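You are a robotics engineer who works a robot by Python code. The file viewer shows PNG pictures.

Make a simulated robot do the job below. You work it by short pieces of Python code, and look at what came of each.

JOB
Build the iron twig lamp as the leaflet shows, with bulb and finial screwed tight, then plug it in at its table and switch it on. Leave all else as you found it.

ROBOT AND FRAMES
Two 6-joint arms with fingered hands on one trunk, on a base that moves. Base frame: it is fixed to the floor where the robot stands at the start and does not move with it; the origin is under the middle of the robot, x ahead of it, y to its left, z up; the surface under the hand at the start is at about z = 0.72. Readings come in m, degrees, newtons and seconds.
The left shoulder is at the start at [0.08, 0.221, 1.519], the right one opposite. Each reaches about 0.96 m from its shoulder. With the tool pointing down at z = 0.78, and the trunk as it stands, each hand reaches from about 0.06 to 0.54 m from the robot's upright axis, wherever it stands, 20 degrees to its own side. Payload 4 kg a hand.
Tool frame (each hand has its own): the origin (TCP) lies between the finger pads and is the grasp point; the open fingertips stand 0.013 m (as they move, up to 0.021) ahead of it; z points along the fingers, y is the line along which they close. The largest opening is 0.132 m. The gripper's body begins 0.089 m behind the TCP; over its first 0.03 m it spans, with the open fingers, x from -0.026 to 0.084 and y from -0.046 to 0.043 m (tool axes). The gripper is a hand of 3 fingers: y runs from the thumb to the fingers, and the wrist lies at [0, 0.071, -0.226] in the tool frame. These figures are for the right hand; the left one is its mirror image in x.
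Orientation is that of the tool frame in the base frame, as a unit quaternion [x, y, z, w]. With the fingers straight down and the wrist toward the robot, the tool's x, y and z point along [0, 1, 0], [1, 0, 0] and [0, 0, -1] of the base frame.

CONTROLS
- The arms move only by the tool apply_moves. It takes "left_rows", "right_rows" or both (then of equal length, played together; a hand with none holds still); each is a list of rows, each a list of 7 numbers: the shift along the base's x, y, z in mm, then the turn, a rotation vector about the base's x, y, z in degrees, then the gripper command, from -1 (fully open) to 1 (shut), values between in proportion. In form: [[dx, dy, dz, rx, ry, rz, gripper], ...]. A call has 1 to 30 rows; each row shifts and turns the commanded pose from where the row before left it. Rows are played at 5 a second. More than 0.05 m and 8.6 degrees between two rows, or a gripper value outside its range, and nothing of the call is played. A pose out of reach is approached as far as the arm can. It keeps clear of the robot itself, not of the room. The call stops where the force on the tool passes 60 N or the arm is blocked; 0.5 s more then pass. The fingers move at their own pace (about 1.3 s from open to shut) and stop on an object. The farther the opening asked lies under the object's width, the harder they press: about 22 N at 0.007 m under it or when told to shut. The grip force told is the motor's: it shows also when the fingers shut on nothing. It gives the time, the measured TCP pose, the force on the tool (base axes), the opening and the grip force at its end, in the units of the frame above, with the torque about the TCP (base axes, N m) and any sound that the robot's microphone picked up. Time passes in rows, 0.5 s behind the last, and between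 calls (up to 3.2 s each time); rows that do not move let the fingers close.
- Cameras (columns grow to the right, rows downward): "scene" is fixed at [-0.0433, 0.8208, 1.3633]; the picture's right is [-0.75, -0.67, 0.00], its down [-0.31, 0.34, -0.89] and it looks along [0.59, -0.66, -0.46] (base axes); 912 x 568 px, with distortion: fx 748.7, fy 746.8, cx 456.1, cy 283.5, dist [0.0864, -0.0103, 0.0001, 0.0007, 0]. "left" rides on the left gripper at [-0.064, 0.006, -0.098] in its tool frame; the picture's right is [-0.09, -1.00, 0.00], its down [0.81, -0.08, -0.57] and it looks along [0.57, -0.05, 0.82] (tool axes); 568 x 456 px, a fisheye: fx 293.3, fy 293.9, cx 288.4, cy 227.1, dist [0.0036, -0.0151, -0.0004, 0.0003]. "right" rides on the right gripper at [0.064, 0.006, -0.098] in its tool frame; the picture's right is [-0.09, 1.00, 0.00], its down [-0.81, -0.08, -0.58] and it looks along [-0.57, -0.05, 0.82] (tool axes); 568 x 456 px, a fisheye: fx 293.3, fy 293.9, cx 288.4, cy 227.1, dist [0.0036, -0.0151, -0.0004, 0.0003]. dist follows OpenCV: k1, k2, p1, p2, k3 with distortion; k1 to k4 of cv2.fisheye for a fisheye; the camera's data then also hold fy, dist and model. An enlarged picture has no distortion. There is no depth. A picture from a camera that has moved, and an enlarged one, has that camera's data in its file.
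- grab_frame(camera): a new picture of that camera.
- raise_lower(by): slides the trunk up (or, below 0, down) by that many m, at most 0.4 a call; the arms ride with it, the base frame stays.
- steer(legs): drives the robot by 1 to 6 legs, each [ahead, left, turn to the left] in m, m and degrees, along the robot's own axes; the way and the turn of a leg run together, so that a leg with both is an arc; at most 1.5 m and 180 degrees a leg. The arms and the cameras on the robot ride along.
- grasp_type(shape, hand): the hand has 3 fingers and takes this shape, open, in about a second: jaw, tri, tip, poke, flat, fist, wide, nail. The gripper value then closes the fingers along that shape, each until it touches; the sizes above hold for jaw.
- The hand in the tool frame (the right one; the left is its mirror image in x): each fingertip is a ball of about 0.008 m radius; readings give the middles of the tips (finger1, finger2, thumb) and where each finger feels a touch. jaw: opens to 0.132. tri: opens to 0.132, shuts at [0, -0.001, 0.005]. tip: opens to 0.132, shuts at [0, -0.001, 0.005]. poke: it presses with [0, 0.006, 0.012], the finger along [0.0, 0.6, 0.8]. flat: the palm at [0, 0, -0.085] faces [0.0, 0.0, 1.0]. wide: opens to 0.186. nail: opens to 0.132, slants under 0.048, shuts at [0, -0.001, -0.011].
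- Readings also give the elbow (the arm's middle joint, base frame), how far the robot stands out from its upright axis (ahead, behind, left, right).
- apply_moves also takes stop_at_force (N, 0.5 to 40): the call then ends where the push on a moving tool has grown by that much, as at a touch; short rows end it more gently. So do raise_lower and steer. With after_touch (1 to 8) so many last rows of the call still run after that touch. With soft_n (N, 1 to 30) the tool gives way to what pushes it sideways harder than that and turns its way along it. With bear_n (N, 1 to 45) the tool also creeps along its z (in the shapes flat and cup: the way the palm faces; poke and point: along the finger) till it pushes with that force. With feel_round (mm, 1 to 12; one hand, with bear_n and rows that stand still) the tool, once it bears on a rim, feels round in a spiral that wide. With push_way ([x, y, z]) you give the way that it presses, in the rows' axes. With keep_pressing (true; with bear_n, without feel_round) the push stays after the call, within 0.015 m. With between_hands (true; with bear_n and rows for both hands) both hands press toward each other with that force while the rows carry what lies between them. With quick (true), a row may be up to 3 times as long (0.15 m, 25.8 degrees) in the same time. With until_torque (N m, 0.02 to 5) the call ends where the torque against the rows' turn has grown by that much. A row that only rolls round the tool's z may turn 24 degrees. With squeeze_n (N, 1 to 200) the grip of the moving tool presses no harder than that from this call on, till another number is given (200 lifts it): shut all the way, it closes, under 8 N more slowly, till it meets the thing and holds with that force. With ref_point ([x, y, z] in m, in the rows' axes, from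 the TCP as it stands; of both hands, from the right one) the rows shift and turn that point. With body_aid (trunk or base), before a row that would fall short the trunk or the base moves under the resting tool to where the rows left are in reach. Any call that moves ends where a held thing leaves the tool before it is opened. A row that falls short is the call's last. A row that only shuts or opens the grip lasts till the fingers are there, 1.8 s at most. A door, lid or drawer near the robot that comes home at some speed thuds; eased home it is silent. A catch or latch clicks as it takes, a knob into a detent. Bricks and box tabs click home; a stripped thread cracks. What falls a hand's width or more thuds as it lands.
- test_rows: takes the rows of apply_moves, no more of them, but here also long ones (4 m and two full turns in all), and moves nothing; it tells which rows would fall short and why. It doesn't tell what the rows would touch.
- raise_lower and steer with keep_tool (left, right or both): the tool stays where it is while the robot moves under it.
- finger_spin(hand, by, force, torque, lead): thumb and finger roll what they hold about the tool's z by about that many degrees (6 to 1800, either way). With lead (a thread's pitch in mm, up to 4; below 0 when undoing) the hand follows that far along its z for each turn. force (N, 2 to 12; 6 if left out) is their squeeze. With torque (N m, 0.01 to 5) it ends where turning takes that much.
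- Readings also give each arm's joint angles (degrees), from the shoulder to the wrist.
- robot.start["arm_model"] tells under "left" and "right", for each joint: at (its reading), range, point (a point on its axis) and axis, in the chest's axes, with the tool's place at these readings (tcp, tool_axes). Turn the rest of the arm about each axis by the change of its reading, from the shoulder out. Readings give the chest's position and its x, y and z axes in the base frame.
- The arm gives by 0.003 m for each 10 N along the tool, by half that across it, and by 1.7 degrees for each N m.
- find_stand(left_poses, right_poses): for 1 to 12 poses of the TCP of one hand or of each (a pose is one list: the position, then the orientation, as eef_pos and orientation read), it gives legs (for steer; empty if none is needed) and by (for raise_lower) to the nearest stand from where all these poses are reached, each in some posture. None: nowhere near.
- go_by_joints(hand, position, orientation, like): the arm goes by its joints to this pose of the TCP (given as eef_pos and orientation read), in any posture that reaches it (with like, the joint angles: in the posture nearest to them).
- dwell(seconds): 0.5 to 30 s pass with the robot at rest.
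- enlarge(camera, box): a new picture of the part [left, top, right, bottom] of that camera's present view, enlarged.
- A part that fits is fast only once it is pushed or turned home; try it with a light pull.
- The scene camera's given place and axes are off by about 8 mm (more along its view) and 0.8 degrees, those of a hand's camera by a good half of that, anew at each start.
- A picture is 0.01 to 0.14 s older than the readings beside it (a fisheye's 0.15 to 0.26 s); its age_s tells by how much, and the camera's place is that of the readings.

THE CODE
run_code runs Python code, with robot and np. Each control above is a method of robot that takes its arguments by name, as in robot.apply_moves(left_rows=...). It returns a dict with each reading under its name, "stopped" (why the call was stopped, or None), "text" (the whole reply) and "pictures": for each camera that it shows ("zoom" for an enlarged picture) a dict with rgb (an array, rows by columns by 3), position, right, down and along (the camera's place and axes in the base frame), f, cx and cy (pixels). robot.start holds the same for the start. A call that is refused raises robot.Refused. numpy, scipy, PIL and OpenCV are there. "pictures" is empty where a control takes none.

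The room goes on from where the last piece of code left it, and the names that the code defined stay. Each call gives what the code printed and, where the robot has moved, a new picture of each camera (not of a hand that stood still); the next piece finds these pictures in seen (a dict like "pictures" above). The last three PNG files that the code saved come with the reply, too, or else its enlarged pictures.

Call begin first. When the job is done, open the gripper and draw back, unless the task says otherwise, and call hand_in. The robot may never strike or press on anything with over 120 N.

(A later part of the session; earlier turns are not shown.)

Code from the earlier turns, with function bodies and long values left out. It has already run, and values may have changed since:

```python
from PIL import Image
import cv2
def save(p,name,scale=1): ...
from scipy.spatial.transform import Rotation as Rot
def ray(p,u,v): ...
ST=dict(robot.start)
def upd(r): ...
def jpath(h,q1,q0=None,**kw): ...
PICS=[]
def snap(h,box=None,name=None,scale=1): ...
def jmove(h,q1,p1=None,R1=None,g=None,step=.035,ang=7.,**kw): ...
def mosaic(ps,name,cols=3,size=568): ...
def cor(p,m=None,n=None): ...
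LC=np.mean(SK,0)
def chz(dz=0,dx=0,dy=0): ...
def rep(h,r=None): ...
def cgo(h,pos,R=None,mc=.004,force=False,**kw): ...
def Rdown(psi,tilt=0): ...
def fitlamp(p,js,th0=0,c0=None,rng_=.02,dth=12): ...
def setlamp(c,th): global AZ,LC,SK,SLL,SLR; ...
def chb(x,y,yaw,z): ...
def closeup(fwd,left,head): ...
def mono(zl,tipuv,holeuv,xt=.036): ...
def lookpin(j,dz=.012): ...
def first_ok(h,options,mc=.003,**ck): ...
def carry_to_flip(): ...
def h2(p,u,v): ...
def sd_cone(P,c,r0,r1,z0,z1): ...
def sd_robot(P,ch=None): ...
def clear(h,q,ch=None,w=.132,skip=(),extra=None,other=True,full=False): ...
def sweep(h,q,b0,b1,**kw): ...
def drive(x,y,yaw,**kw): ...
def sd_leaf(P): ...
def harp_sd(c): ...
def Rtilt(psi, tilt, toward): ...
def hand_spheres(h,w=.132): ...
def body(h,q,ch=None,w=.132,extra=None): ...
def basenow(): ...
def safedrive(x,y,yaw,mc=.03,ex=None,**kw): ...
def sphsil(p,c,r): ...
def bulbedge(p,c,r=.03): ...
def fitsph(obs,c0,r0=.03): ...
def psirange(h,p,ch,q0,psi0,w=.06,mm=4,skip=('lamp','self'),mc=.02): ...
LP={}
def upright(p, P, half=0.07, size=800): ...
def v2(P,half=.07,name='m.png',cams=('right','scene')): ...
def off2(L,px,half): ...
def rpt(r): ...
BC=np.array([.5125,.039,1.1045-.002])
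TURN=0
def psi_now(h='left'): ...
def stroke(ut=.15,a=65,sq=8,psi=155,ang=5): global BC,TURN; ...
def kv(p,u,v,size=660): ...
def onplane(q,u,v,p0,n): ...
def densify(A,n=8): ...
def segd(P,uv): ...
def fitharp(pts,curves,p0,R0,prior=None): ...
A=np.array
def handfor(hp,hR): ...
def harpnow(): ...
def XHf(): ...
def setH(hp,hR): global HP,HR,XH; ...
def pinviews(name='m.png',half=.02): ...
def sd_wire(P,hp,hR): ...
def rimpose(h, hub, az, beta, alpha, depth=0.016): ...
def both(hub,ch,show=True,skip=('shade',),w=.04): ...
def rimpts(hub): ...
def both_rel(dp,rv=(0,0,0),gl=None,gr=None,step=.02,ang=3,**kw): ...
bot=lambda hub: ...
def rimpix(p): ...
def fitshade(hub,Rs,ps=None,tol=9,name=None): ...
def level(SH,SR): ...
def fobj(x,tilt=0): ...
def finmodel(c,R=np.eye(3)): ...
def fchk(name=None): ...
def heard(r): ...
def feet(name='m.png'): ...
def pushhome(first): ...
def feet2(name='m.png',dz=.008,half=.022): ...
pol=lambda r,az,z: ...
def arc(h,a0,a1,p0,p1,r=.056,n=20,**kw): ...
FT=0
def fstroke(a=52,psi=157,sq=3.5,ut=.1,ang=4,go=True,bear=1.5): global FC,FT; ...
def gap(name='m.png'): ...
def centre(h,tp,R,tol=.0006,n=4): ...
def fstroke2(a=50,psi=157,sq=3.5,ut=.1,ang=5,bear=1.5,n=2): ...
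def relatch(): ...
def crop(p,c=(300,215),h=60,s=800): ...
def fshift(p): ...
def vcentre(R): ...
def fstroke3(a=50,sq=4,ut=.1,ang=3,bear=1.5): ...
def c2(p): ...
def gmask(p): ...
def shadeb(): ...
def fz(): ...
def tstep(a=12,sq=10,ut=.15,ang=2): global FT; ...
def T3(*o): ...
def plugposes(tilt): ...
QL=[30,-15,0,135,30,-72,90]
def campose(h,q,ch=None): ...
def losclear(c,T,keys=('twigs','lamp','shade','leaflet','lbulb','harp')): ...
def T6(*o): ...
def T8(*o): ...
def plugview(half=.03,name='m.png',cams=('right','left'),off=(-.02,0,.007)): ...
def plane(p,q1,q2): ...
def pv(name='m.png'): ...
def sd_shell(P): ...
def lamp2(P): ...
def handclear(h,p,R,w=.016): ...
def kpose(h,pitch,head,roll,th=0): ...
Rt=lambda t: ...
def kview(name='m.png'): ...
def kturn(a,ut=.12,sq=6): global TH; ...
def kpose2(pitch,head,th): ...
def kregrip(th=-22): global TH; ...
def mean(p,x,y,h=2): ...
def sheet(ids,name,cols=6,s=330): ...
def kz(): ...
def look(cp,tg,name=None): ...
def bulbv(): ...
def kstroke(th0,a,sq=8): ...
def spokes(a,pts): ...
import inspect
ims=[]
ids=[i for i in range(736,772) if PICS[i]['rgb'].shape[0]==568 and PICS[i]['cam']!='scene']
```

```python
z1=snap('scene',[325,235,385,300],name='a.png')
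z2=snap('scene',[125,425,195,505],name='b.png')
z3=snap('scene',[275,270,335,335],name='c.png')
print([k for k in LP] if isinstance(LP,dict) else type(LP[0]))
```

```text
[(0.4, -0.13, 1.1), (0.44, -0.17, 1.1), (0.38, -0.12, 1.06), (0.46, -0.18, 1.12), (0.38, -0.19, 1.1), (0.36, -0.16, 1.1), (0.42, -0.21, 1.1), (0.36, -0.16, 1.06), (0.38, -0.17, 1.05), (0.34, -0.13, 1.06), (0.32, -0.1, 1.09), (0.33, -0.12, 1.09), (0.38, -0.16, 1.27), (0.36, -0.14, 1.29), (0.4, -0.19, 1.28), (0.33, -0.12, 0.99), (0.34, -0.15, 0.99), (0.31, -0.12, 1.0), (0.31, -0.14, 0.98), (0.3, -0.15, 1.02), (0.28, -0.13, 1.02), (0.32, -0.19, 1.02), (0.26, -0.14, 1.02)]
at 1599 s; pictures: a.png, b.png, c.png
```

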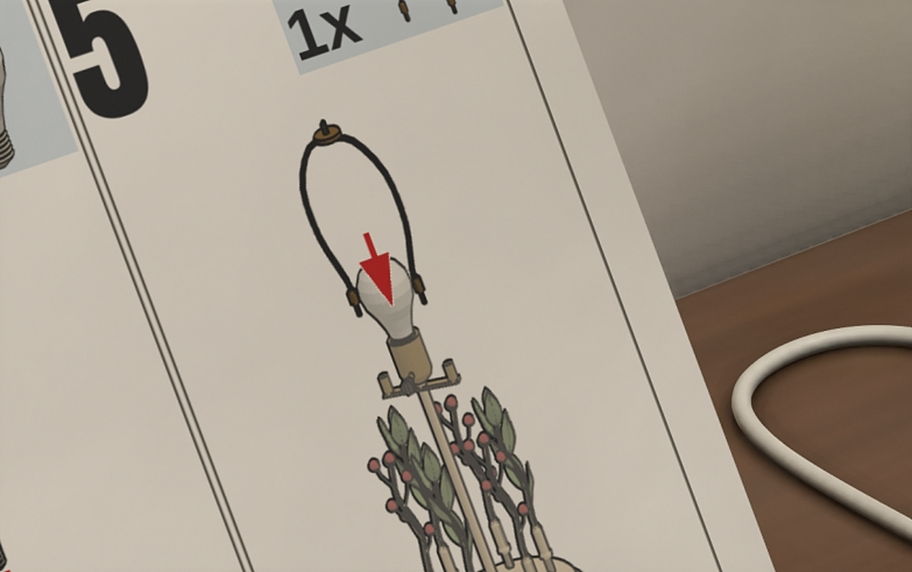

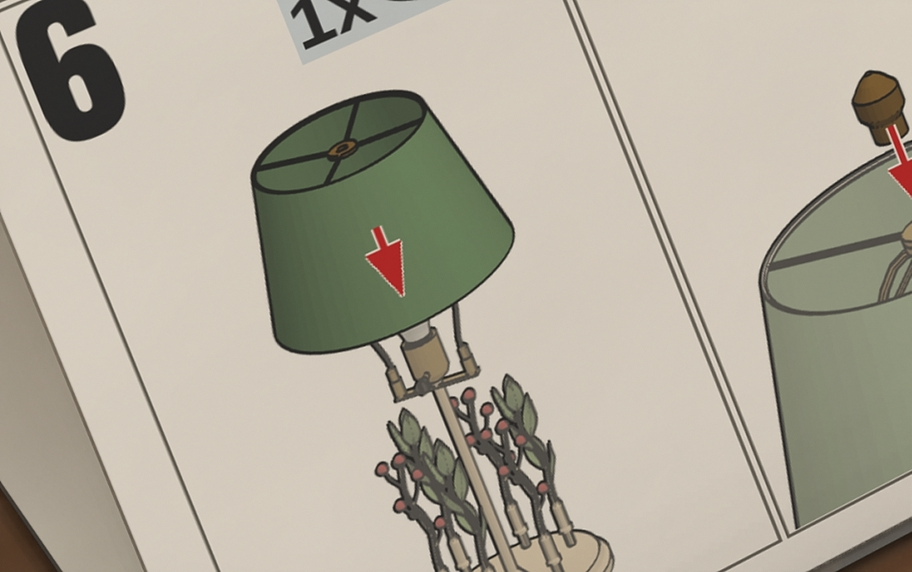

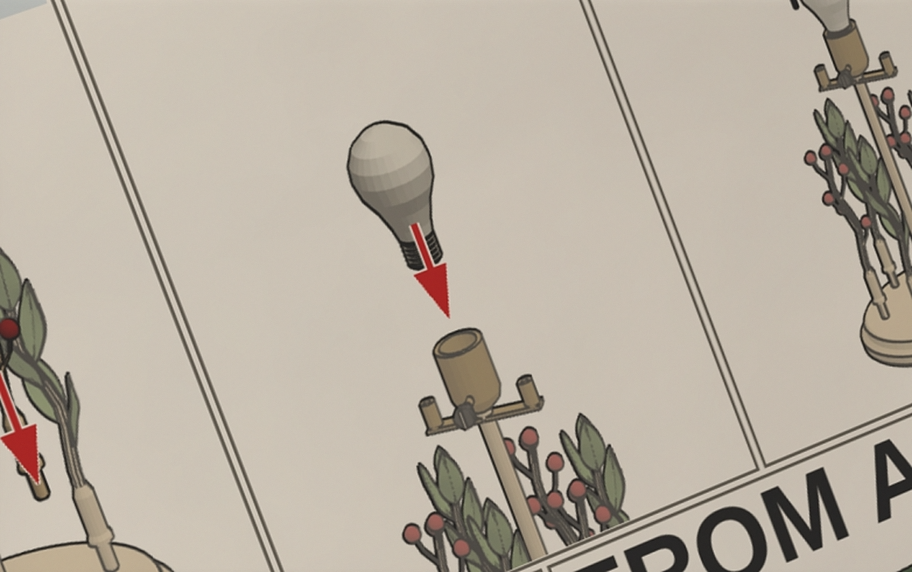

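```python
save(PICS[234],'a.png');save(PICS[768],'b.png',1.5);save(PICS[223],'c.png')
print(BC)
```

```text
[0.5125 0.039  1.0994]
at 1599 s; pictures: a.png, b.png, c.png
```

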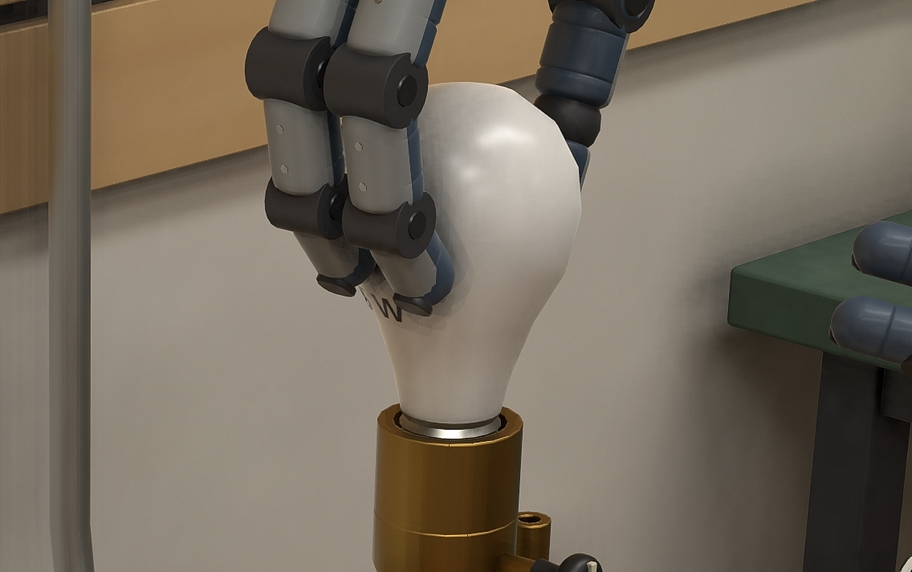

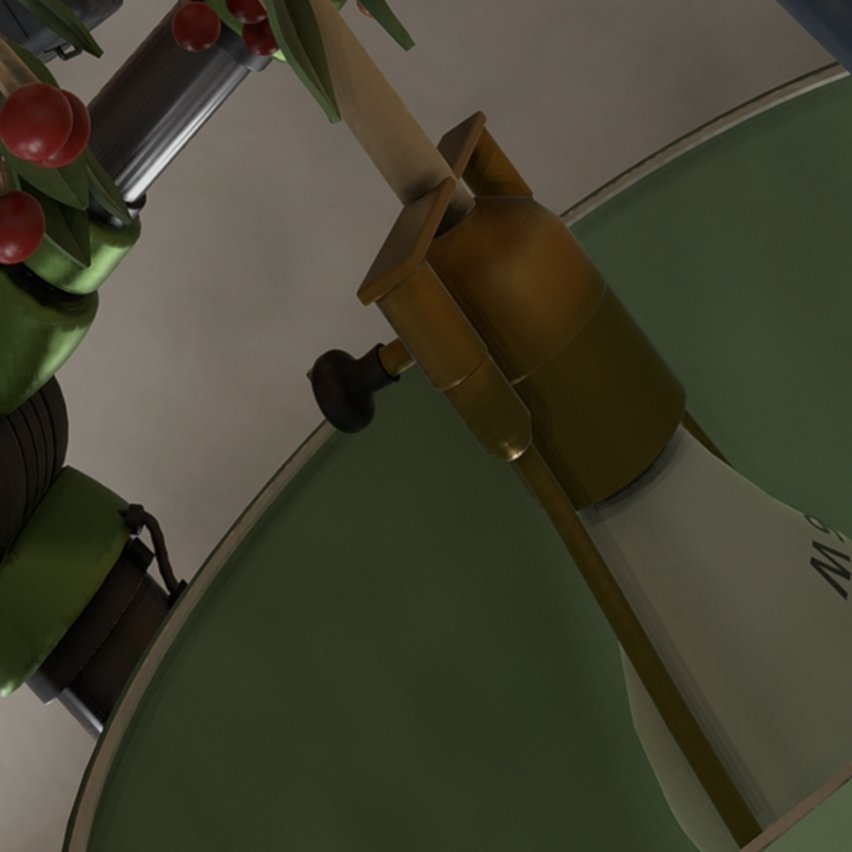

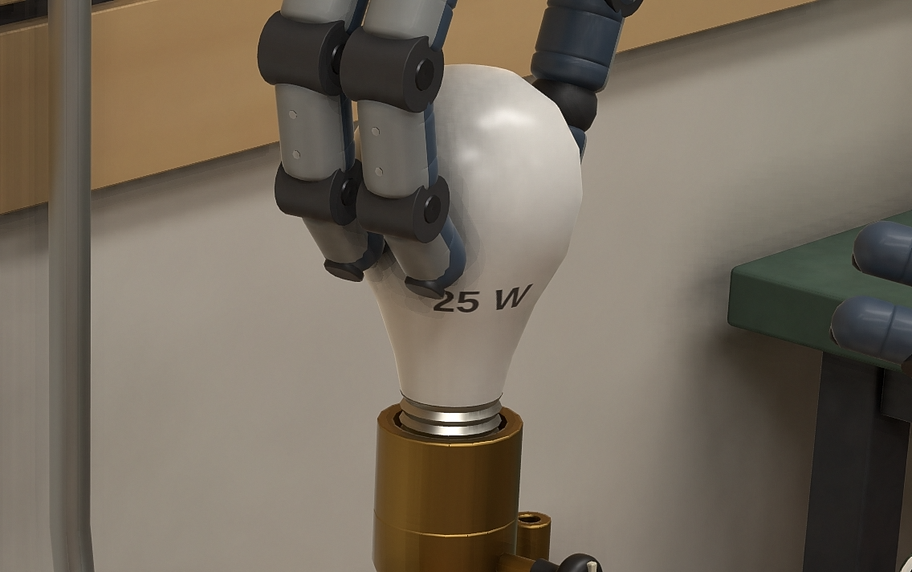

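```python
def azon(p,u,v,C,rfun,z0=1.05,z1=1.10):
    o,d=ray(p,u,v)
    ts=np.linspace(.05,1.3,25000);P=o+ts[:,None]*d
    r=np.hypot(P[:,0]-C[0],P[:,1]-C[1]);ok=r<rfun(P[:,2])
    if not ok.any():return None
    Q=P[np.argmax(ok)];return round(np.degrees(np.arctan2(Q[1]-C[1],Q[0]-C[0]))%360,1),Q.round(4)
def axis_off(p,pts):
    # signed horizontal distance of each ray from LC
    out=[]
    for u,v in pts:
        o,d=ray(p,u,v);n=np.array([-d[1],d[0]]);n/=np.linalg.norm(n)
        out.append(float((o[:2]-np.array(LC[:2]))@n))
    return np.array(out),np.degrees(np.arctan2(-d[1],-d[0]))%360
p=cor(PICS[768]);print(p['position'])
print(axis_off(p,[(605/1.5,288/1.5),(684/1.5,400/1.5),(578/1.5,510/1.5),(832/1.5,570/1.5),(800/1.5,510/1.5),(850/1.5,540/1.5),(625/1.5,680/1.5),(640/1.5,740/1.5)]))
p=cor(PICS[234]);print(axis_off(p,[(377,440),(522,440),(389,309),(366,300),(552,300)]))
p=cor(PICS[223]);print(axis_off(p,[(377,440),(522,440),(513,297),(370,285),(548,285)]))
```

```text
[0.6118 0.297  0.9422]
(array([ 0.0166,  0.0162, -0.0128,  0.0198,  0.0217,  0.0259, -0.0236, -0.0275]), np.float64(63.45438317163894))
(array([ 0.0182, -0.0185,  0.0164,  0.0222, -0.024 ]), np.float64(124.06342395026381))
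(array([ 0.0182, -0.0185, -0.0143,  0.0214, -0.0228]), np.float64(124.13560714100933))
at 1599 s; pictures: none, as the robot has not moved
```

```python
def psi_of(q):
    R=Rot.from_quat(q).as_matrix()
    best=min(np.arange(0,360,.25),key=lambda a:np.linalg.norm(Rdown(a)-R));return best
for i in list(range(218,247)):
    st=PICS[i]['st'];print(i,st['clock'],psi_of(st['left_orientation']),st['left_eef_pos'],st['left_torque'],st['left_contact_force'],st['left_width'],st['left_grasp_force'],(st.get('stopped') or '')[:90])
import linecache
ks_=[k for k in linecache.cache if not k.startswith('/')]
print(len(ks_),ks_[:5],ks_[-5:])
```

```text
218 497.4 125.0 [0.5111, 0.0381, 1.1027] [-0.03, -0.01, 0.02] [1.5, -0.7, -1.5] 0.0513 8.2 stopped in row 10 (left hand): the force on the tool changed by as much as was asked; the 
219 497.4 125.0 [0.5111, 0.0381, 1.1027] [-0.03, -0.01, 0.02] [1.5, -0.7, -1.5] 0.0513 8.2 stopped in row 10 (left hand): the force on the tool changed by as much as was asked; the 
220 497.4 125.0 [0.5111, 0.0381, 1.1027] [-0.03, -0.01, 0.02] [1.5, -0.7, -1.5] 0.0513 8.2 stopped in row 10 (left hand): the force on the tool changed by as much as was asked; the 
221 499.6 93.25 [0.5121, 0.0386, 1.102] [-0.02, -0.01, 0.03] [0.7, 0.4, 2.0] 0.051 8.5 
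222 499.6 93.25 [0.5121, 0.0386, 1.102] [-0.02, -0.01, 0.03] [0.7, 0.4, 2.0] 0.051 8.5 
223 499.6 93.25 [0.5121, 0.0386, 1.102] [-0.02, -0.01, 0.03] [0.7, 0.4, 2.0] 0.051 8.5 
224 500.9 93.25 [0.5119, 0.0388, 1.1015] [-0.02, -0.02, 0.01] [0.6, 0.3, -1.3] 0.0693 0.0 
225 546.2 115.5 [0.5126, 0.0397, 1.098] [-0.01, 0.0, 0.0] [0.6, 0.1, 0.4] 0.0627 0.1 
226 546.2 115.5 [0.5126, 0.0397, 1.098] [-0.01, 0.0, 0.0] [0.6, 0.1, 0.4] 0.0627 0.1 
227 546.2 115.5 [0.5126, 0.0397, 1.098] [-0.01, 0.0, 0.0] [0.6, 0.1, 0.4] 0.0627 0.1 
228 546.8 115.5 [0.5126, 0.0397, 1.098] [-0.01, -0.03, 0.02] [0.0, 0.5, 0.1] 0.0709 0.1 
229 554.6 89.75 [0.5126, 0.0391, 1.0995] [-0.04, 0.04, 0.01] [0.0, 0.0, 0.2] 0.071 0.1 
230 563.1 90.0 [0.5115, 0.0411, 1.1013] [-0.01, 0.01, 0.02] [0.5, 0.0, -0.4] 0.0718 0.1 
231 571.8 90.0 [0.51, 0.039, 1.0991] [-0.01, -0.01, 0.0] [-0.7, 0.9, 0.7] 0.0729 0.0 
232 578.9 90.0 [0.5122, 0.0403, 1.0974] [0.02, 0.01, 0.01] [-1.0, 0.7, -0.1] 0.0496 8.0 
233 578.9 90.0 [0.5122, 0.0403, 1.0974] [0.02, 0.01, 0.01] [-1.0, 0.7, -0.1] 0.0496 8.0 
234 578.9 90.0 [0.5122, 0.0403, 1.0974] [0.02, 0.01, 0.01] [-1.0, 0.7, -0.1] 0.0496 8.0 
235 580.2 90.0 [0.512, 0.0404, 1.0976] [0.0, 0.01, -0.02] [-0.4, -0.9, 0.2] 0.0715 0.0 
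236 587.3 95.5 [0.5123, 0.0383, 1.0963] [0.01, 0.01, 0.11] [-3.9, -0.9, -1.3] 0.0487 8.4 
237 587.3 95.5 [0.5123, 0.0383, 1.0963] [0.01, 0.01, 0.11] [-3.9, -0.9, -1.3] 0.0487 8.4 
238 587.3 95.5 [0.5123, 0.0383, 1.0963] [0.01, 0.01, 0.11] [-3.9, -0.9, -1.3] 0.0487 8.4 
239 588.8 95.5 [0.5124, 0.0379, 1.0965] [0.04, 0.0, 0.01] [-0.2, -0.7, -0.1] 0.0712 0.1 
240 597.6 122.25 [0.5134, 0.039, 1.1011] [0.08, 0.05, 0.29] [0.1, -1.1, -1.6] 0.0511 11.7 
241 597.6 122.25 [0.5134, 0.039, 1.1011] [0.08, 0.05, 0.29] [0.1, -1.1, -1.6] 0.0511 11.7 
242 597.6 122.25 [0.5134, 0.039, 1.1011] [0.08, 0.05, 0.29] [0.1, -1.1, -1.6] 0.0511 11.7 
243 603.5 122.25 [0.5097, 0.0398, 1.1765] [-0.02, 0.01, -0.01] [0.8, -0.1, -0.1] 0.09 0.1 
244 603.5 122.25 [0.5097, 0.0398, 1.1765] [-0.02, 0.01, -0.01] [0.8, -0.1, -0.1] 0.09 0.1 
245 603.5 122.25 [0.5097, 0.0398, 1.1765] [-0.02, 0.01, -0.01] [0.8, -0.1, -0.1] 0.09 0.1 
246 603.5 122.25 [0.5097, 0.0398, 1.1765] [-0.02, 0.01, -0.01] [0.8, -0.1, -0.1] 0.09 0.1 
323 ['code0', 'code1', 'code2', 'code3', 'code4'] ['code318', 'code319', 'code320', 'code321', 'code322']
at 1599 s; pictures: none, as the robot has not moved
```

```python
for i,n in zip((875,876,877),'abc'):
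    a=PICS[i];u=upright(a,A(a['position'])+2*(A(a['along'])-.25*A(a['down'])),2.2,1000);save(u,n+'.png')
```

```text
at 1599 s; pictures: a.png, b.png, c.png
```

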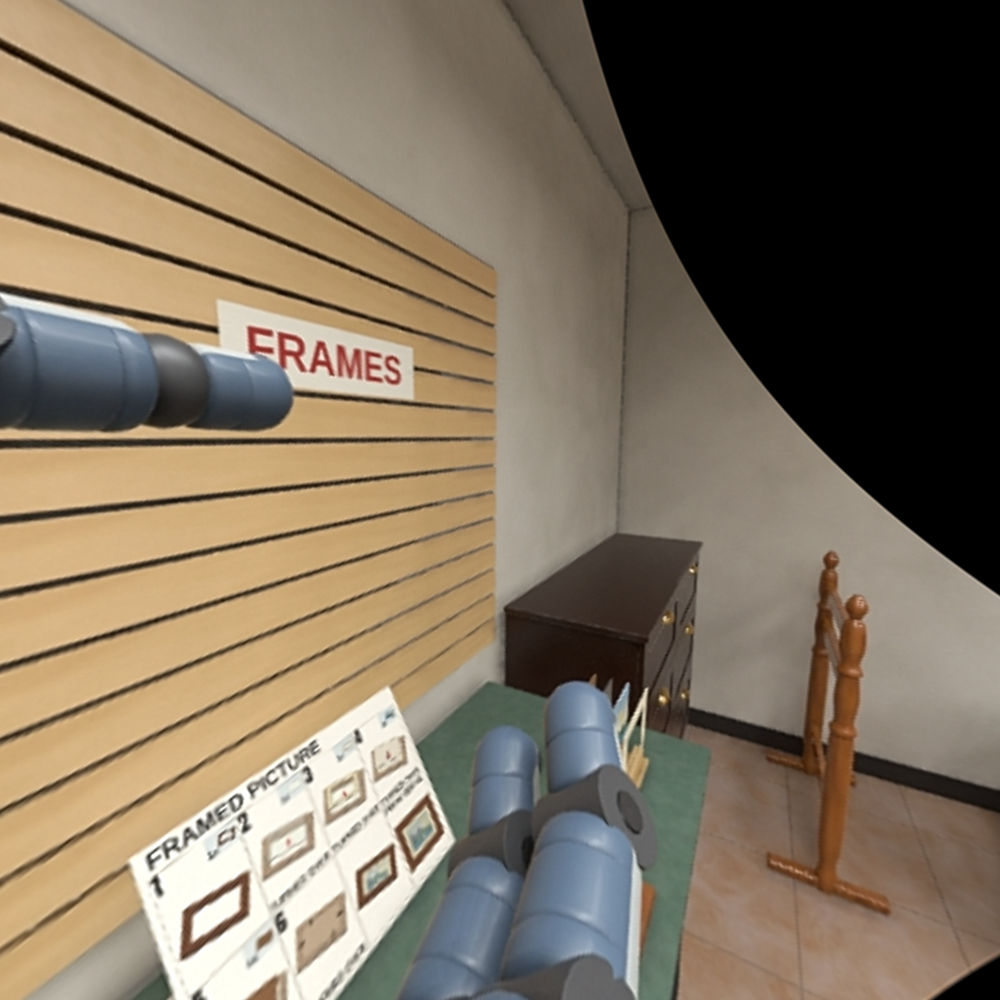

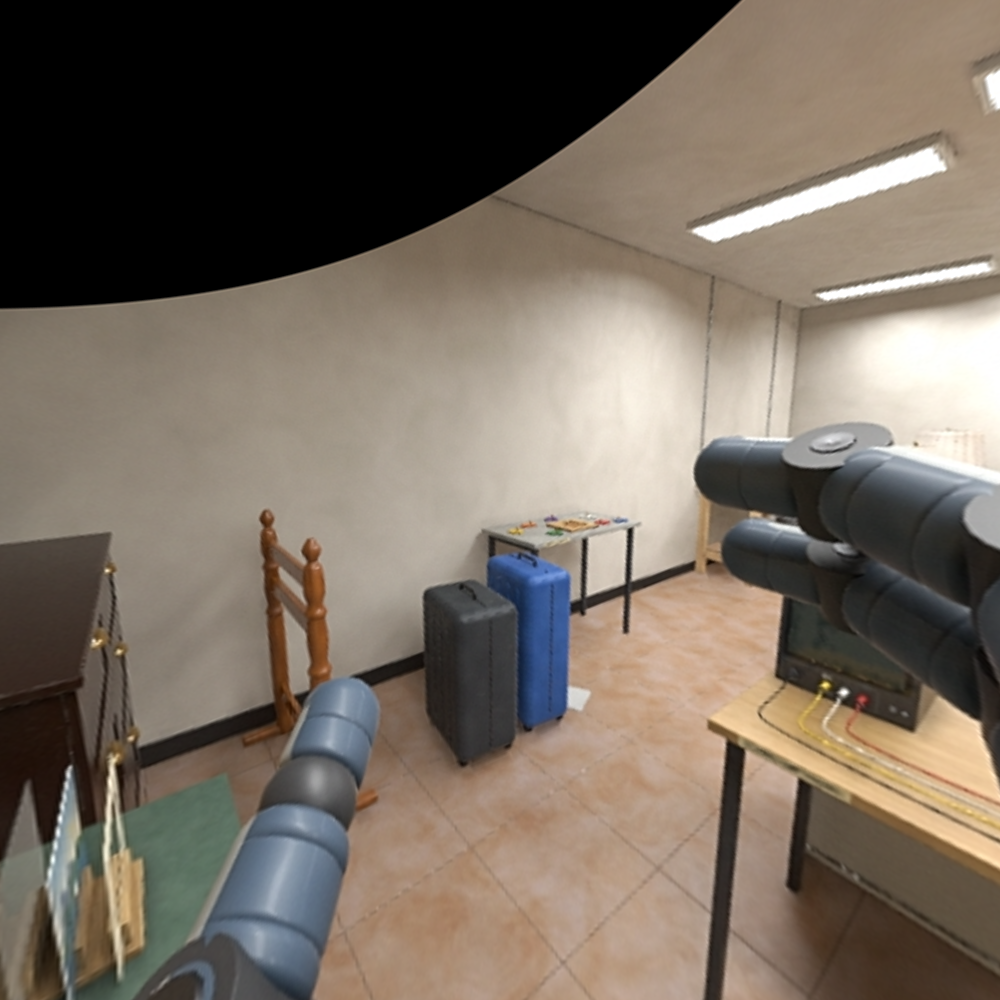

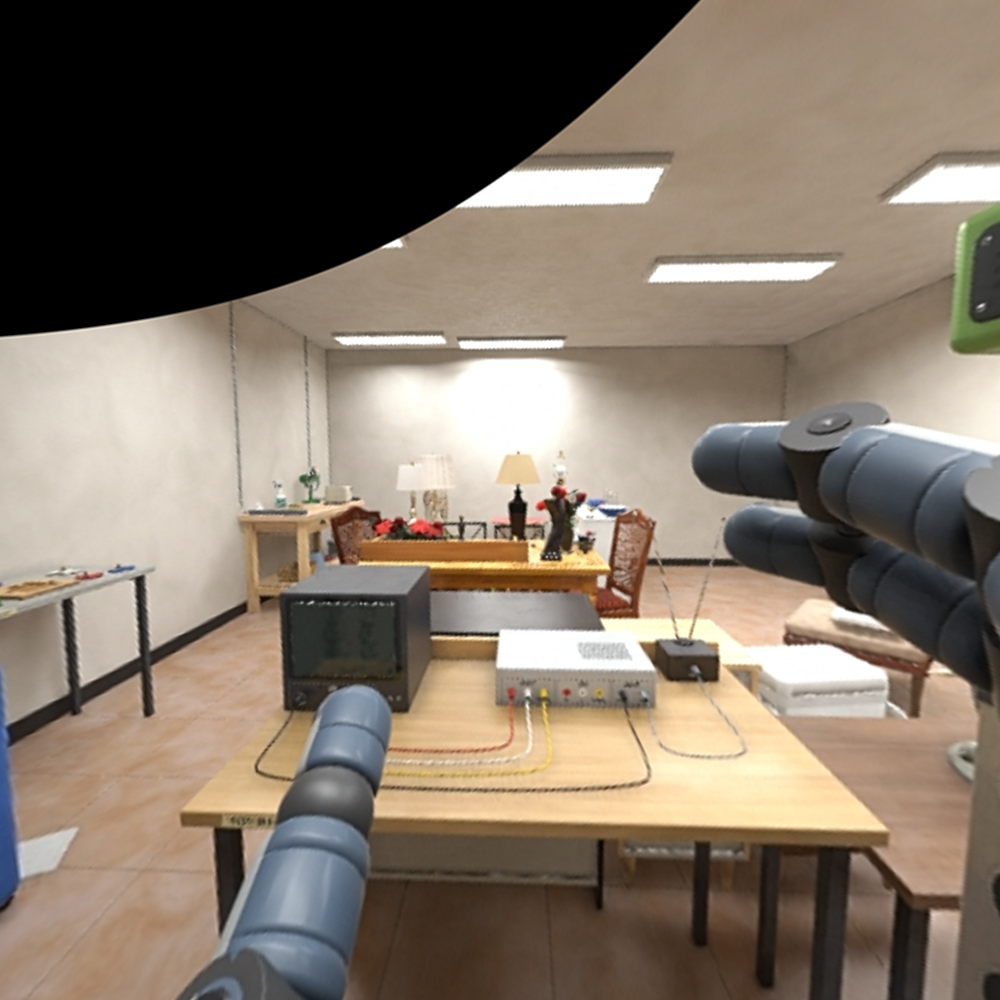

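```python
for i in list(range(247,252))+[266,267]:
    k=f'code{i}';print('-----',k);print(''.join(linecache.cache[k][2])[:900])
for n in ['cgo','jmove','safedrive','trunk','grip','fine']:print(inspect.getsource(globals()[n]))
r=cgo('left',[.42,.07,1.28],Rdown(140),step=.02);rpt(r)
qm=[20,18,0,125,28,-105,150];print(jpath('left',qm,w=.04),jpath('left',QL,q0=qm,w=.04))
```

```text
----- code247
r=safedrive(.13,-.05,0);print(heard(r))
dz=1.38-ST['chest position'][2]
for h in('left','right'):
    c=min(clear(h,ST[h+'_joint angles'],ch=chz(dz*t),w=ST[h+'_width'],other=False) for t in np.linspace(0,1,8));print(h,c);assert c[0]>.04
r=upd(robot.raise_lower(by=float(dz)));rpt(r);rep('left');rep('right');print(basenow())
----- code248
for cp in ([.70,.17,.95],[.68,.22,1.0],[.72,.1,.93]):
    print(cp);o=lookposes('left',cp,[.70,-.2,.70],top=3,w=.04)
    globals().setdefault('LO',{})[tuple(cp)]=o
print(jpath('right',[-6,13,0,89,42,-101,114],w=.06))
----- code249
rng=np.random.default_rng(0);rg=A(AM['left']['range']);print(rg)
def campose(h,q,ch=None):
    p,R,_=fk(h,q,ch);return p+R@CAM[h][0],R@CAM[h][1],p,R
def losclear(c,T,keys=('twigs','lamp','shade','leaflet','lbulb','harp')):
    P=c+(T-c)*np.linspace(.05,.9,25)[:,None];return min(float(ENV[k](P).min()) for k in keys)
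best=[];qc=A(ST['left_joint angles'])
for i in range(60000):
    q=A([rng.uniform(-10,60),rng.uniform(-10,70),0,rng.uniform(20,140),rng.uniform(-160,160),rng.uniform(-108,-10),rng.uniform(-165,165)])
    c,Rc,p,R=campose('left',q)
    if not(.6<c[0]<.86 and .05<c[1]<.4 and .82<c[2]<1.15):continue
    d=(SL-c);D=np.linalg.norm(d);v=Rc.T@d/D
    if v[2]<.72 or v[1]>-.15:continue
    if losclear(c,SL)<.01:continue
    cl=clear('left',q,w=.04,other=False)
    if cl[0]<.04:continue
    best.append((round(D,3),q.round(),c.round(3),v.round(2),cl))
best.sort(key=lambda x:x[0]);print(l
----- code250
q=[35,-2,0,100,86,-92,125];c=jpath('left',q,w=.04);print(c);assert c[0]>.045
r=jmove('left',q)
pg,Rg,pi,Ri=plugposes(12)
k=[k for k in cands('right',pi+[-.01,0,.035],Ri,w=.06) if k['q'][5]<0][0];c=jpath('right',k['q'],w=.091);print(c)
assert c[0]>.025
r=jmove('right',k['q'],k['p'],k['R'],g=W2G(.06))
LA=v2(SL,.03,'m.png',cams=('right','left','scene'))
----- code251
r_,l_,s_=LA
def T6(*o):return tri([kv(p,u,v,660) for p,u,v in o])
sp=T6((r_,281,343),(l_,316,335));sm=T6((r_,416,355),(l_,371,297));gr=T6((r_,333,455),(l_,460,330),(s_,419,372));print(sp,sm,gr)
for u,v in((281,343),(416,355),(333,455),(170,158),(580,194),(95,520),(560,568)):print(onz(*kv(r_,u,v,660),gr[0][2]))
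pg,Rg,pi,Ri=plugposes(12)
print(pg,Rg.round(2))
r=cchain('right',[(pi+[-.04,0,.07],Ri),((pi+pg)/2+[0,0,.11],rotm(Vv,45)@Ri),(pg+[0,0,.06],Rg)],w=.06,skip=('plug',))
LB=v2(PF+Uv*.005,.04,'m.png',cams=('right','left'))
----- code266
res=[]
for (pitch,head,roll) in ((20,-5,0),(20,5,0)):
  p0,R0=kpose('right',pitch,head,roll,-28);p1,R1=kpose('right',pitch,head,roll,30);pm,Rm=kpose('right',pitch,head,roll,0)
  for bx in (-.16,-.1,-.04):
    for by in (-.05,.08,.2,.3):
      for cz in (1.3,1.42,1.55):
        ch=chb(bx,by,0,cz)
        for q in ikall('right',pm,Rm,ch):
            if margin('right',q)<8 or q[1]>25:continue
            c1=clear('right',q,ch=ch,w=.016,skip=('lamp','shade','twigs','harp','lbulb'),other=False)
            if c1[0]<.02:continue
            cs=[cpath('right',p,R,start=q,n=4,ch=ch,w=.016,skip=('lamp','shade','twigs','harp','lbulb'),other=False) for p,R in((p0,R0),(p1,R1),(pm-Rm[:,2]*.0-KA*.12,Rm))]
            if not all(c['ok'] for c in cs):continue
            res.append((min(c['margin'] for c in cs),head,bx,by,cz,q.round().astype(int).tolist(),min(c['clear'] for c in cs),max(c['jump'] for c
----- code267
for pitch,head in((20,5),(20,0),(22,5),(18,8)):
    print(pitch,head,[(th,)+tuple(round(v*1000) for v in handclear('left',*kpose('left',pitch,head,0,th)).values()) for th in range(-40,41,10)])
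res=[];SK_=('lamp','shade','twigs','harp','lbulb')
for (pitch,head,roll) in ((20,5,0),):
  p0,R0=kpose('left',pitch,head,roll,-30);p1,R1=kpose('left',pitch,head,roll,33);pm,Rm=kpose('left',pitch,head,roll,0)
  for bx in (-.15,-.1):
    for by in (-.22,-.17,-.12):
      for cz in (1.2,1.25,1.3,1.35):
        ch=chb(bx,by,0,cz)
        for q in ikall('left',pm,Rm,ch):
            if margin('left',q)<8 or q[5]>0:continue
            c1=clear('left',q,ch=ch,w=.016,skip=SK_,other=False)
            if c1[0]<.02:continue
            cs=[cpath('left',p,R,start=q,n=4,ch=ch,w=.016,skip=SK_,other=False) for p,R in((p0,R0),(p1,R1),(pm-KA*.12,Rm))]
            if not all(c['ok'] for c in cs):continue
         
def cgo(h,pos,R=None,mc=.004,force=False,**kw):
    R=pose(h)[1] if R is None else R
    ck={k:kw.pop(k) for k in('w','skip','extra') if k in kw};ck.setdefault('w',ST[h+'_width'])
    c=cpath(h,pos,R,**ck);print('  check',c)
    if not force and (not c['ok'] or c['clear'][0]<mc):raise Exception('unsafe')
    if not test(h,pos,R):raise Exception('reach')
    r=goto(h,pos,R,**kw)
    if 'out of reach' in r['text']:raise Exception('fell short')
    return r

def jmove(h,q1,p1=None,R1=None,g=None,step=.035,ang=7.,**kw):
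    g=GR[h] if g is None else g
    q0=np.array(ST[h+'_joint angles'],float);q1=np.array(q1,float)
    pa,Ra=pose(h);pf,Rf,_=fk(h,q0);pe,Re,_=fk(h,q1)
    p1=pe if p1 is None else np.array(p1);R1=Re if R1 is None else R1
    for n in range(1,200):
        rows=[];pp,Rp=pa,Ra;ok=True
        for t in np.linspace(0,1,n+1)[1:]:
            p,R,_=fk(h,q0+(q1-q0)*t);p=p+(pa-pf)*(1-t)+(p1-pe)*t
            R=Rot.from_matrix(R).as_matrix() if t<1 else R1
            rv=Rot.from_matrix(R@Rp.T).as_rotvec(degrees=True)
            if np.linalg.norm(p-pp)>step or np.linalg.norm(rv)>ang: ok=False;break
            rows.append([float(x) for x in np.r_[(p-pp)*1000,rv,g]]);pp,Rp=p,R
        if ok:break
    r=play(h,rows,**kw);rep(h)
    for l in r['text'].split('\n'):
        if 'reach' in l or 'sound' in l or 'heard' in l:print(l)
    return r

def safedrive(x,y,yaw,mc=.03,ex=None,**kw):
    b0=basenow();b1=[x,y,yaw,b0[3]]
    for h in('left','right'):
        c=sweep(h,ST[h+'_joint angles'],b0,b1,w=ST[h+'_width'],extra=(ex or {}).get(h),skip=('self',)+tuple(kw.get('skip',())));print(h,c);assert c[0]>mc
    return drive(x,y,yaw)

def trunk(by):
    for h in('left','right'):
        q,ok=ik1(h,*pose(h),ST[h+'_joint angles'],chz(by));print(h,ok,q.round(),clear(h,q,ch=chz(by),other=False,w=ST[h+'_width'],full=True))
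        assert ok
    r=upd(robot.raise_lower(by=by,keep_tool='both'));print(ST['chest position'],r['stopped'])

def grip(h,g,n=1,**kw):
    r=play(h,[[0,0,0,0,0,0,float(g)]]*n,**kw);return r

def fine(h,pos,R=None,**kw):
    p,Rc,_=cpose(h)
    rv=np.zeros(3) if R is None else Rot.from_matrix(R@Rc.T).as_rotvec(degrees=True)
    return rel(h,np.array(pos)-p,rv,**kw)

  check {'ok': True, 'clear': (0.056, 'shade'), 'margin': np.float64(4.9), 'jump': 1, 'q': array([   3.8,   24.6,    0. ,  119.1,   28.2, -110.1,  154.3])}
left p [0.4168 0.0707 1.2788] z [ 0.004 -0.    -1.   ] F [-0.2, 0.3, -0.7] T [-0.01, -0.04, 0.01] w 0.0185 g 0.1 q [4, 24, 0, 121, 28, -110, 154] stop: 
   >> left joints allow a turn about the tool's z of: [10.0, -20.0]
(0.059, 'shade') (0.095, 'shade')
at 1601 s; pictures: scene, left
```

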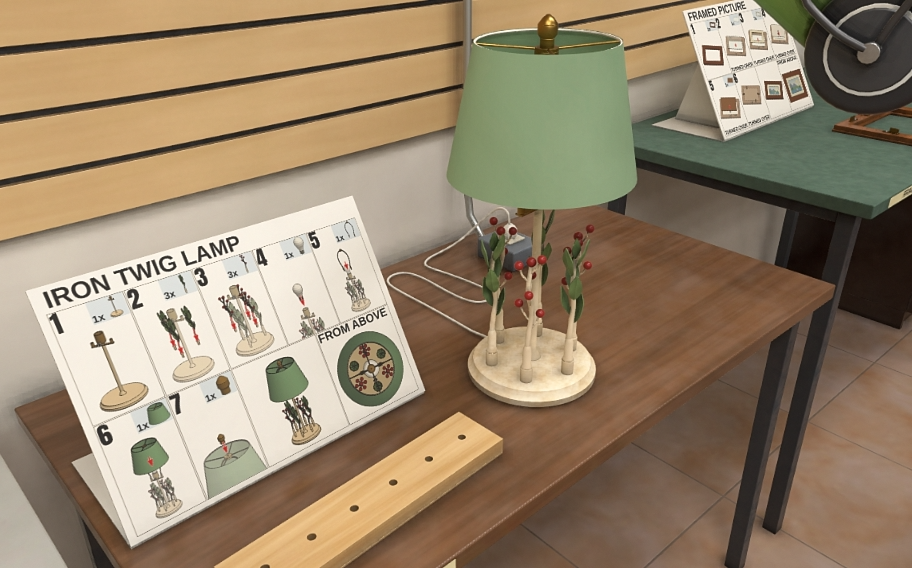

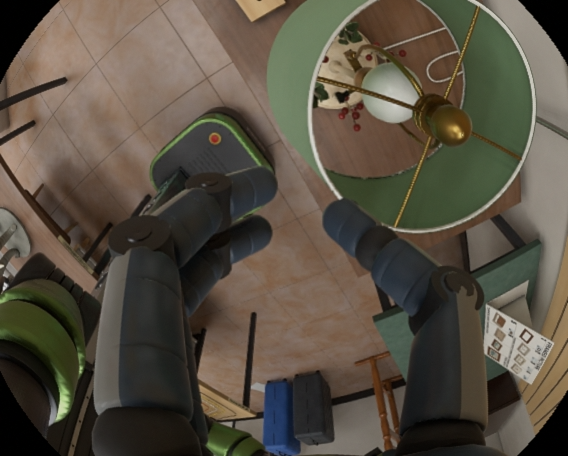

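```python
z=snap('left',[340,45,440,145],name='z.png')
r=jmove('left',qm);assert not r['stopped']
r=jmove('left',QL);assert not r['stopped']
r=safedrive(.13,-.05,0);print(heard(r),r['stopped'])
dz=1.38-ST['chest position'][2]
for h in('left','right'):
    c=min(clear(h,ST[h+'_joint angles'],ch=chz(dz*t),w=ST[h+'_width'],other=False) for t in np.linspace(0,1,8));print(h,c);assert c[0]>.04
r=upd(robot.raise_lower(by=float(dz)));rpt(r);rep('left');rep('right');print(basenow())
```

```text
left p [0.3951 0.2007 1.2646] z [ 0.089  0.038 -0.995] F [-0.7, -0.5, 0.0] T [-0.01, -0.01, -0.01] w 0.0185 g 0.1 q [20, 18, 0, 125, 28, -105, 150] stop: 
left p [0.325  0.28   1.1817] z [ 0.497  0.508 -0.704] F [-0.2, 0.5, -0.5] T [0.01, 0.01, 0.02] w 0.0185 g 0.1 q [30, -16, 0, 136, 30, -72, 89] stop: 
left (0.119, 'shade')
right (0.242, 'wall')
drive None [0.1329, -0.0448, 0.2] [0.1329, -0.0478, 1.578]
[] None
left (0.097, 'shade')
right (0.225, 'shade')
left p [0.5917 0.3627 0.9837] z [ 0.493  0.509 -0.705] F [0.4, 0.1, -0.5] T [0.01, 0.01, 0.0] w 0.0185 g 0.0 q [30, -16, 0, 135, 30, -72, 89] stop: 
right p [ 0.6337 -0.404   1.0653] z [ 0.747 -0.498 -0.441] F [-0.1, 0.2, -0.5] T [0.0, 0.03, 0.01] w 0.0885 g 0.0 q [21, -15, 0, 142, 30, -72, 70] stop: 
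[0.1329, -0.0448, 0.2, 1.3819]
at 1610 s; pictures: scene, right, left, z.png
```

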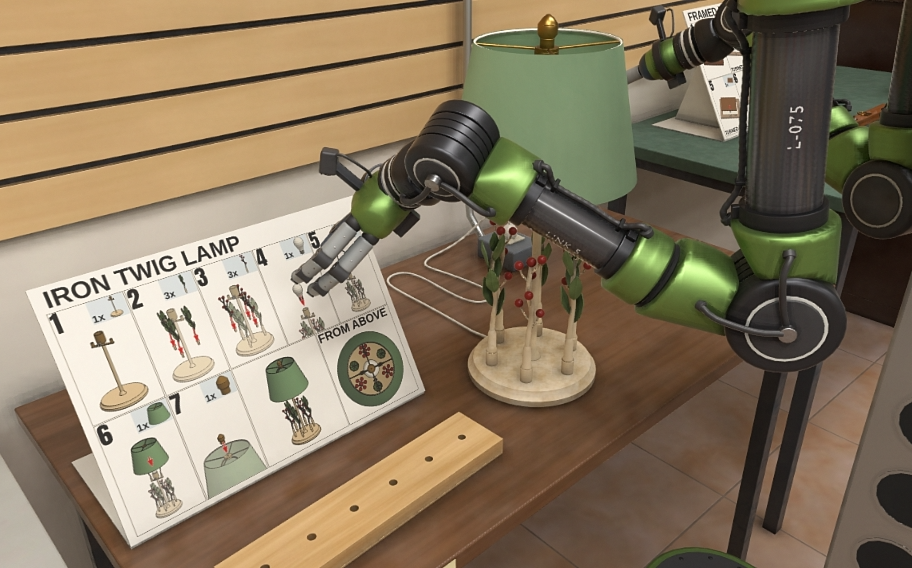

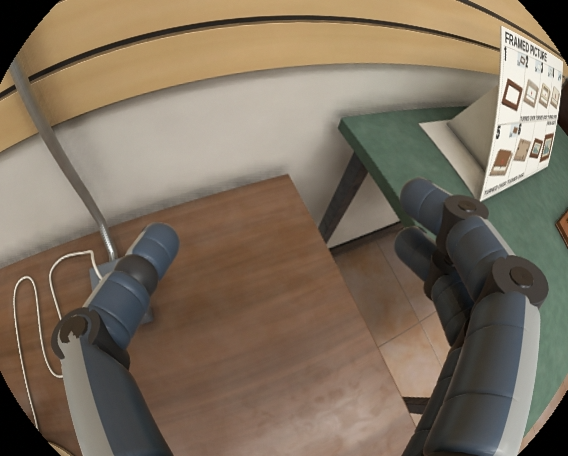

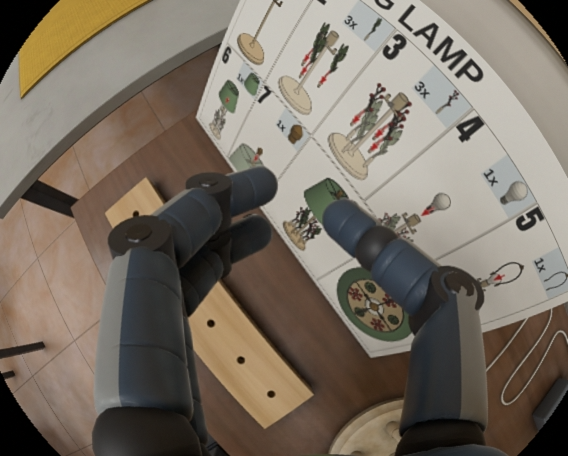

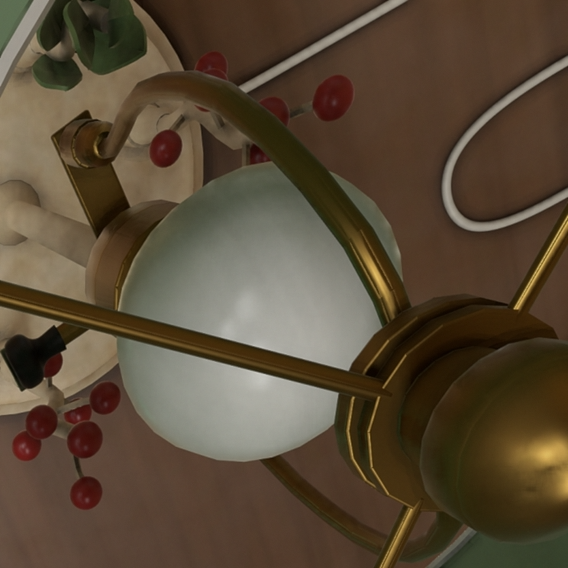

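```python
z1=snap('left',[460,240,540,320]);z2=snap('left',[265,165,365,265]);z3=snap('left',[215,110,315,210]);z4=snap('left',[330,255,430,355])
mosaic([z1,z2,z3,z4],'m.png',2,800)
```

```text
at 1610 s; pictures: m.png
```

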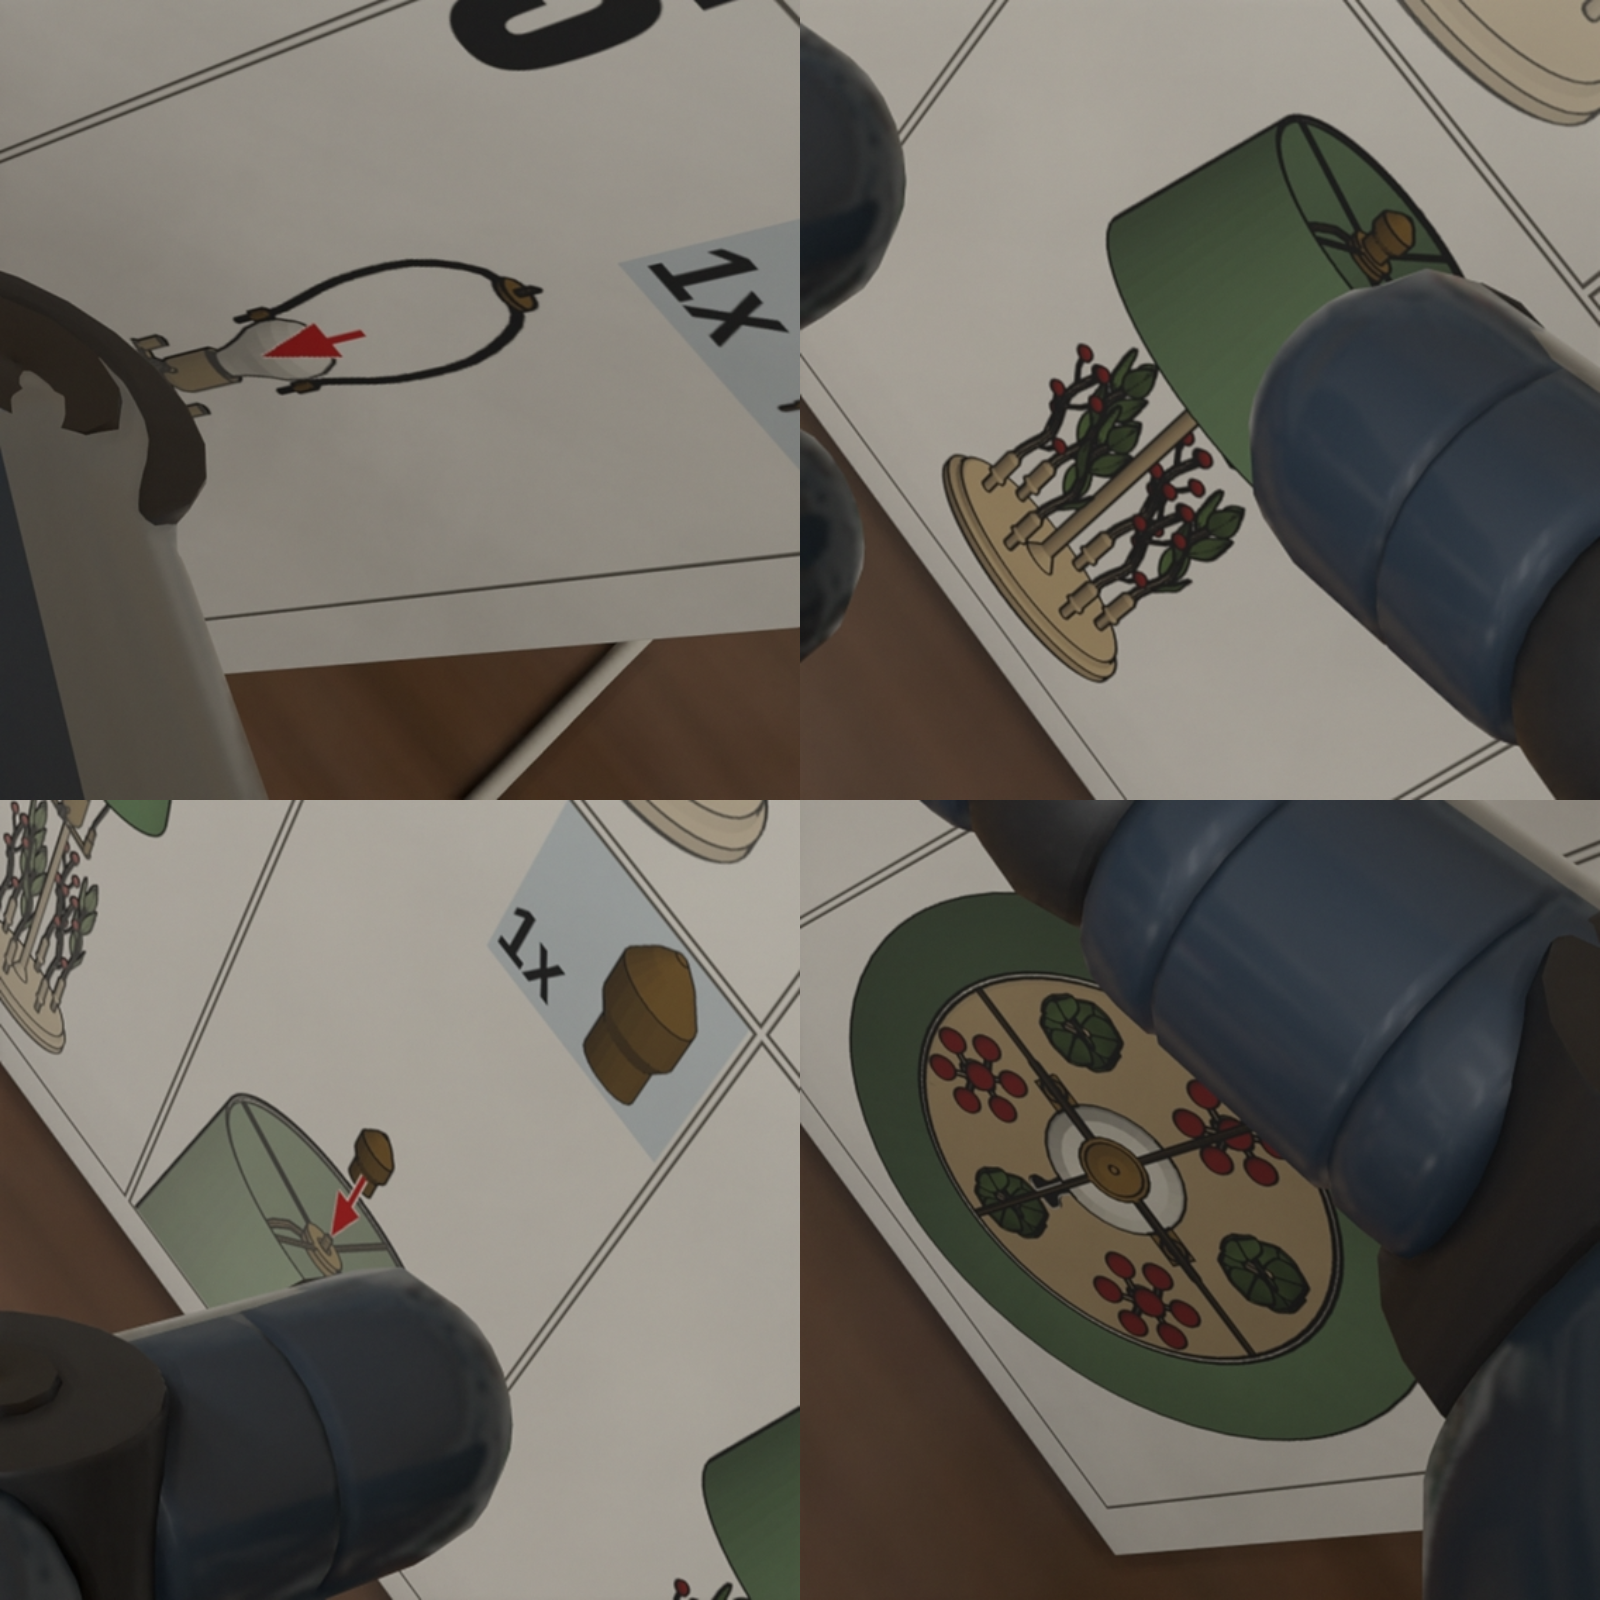

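```python
s0=robot.start['pictures']['scene']['rgb']
a=cv2.resize(s0[300:420,450:620],None,fx=5,fy=5,interpolation=cv2.INTER_CUBIC)
b=snap('scene',[460,310,610,410])
c=snap('scene',[255,395,345,455])
Image.fromarray(a).save('a.png');save(b,'b.png');save(c,'c.png')
```

```text
at 1610 s; pictures: a.png, b.png, c.png
```

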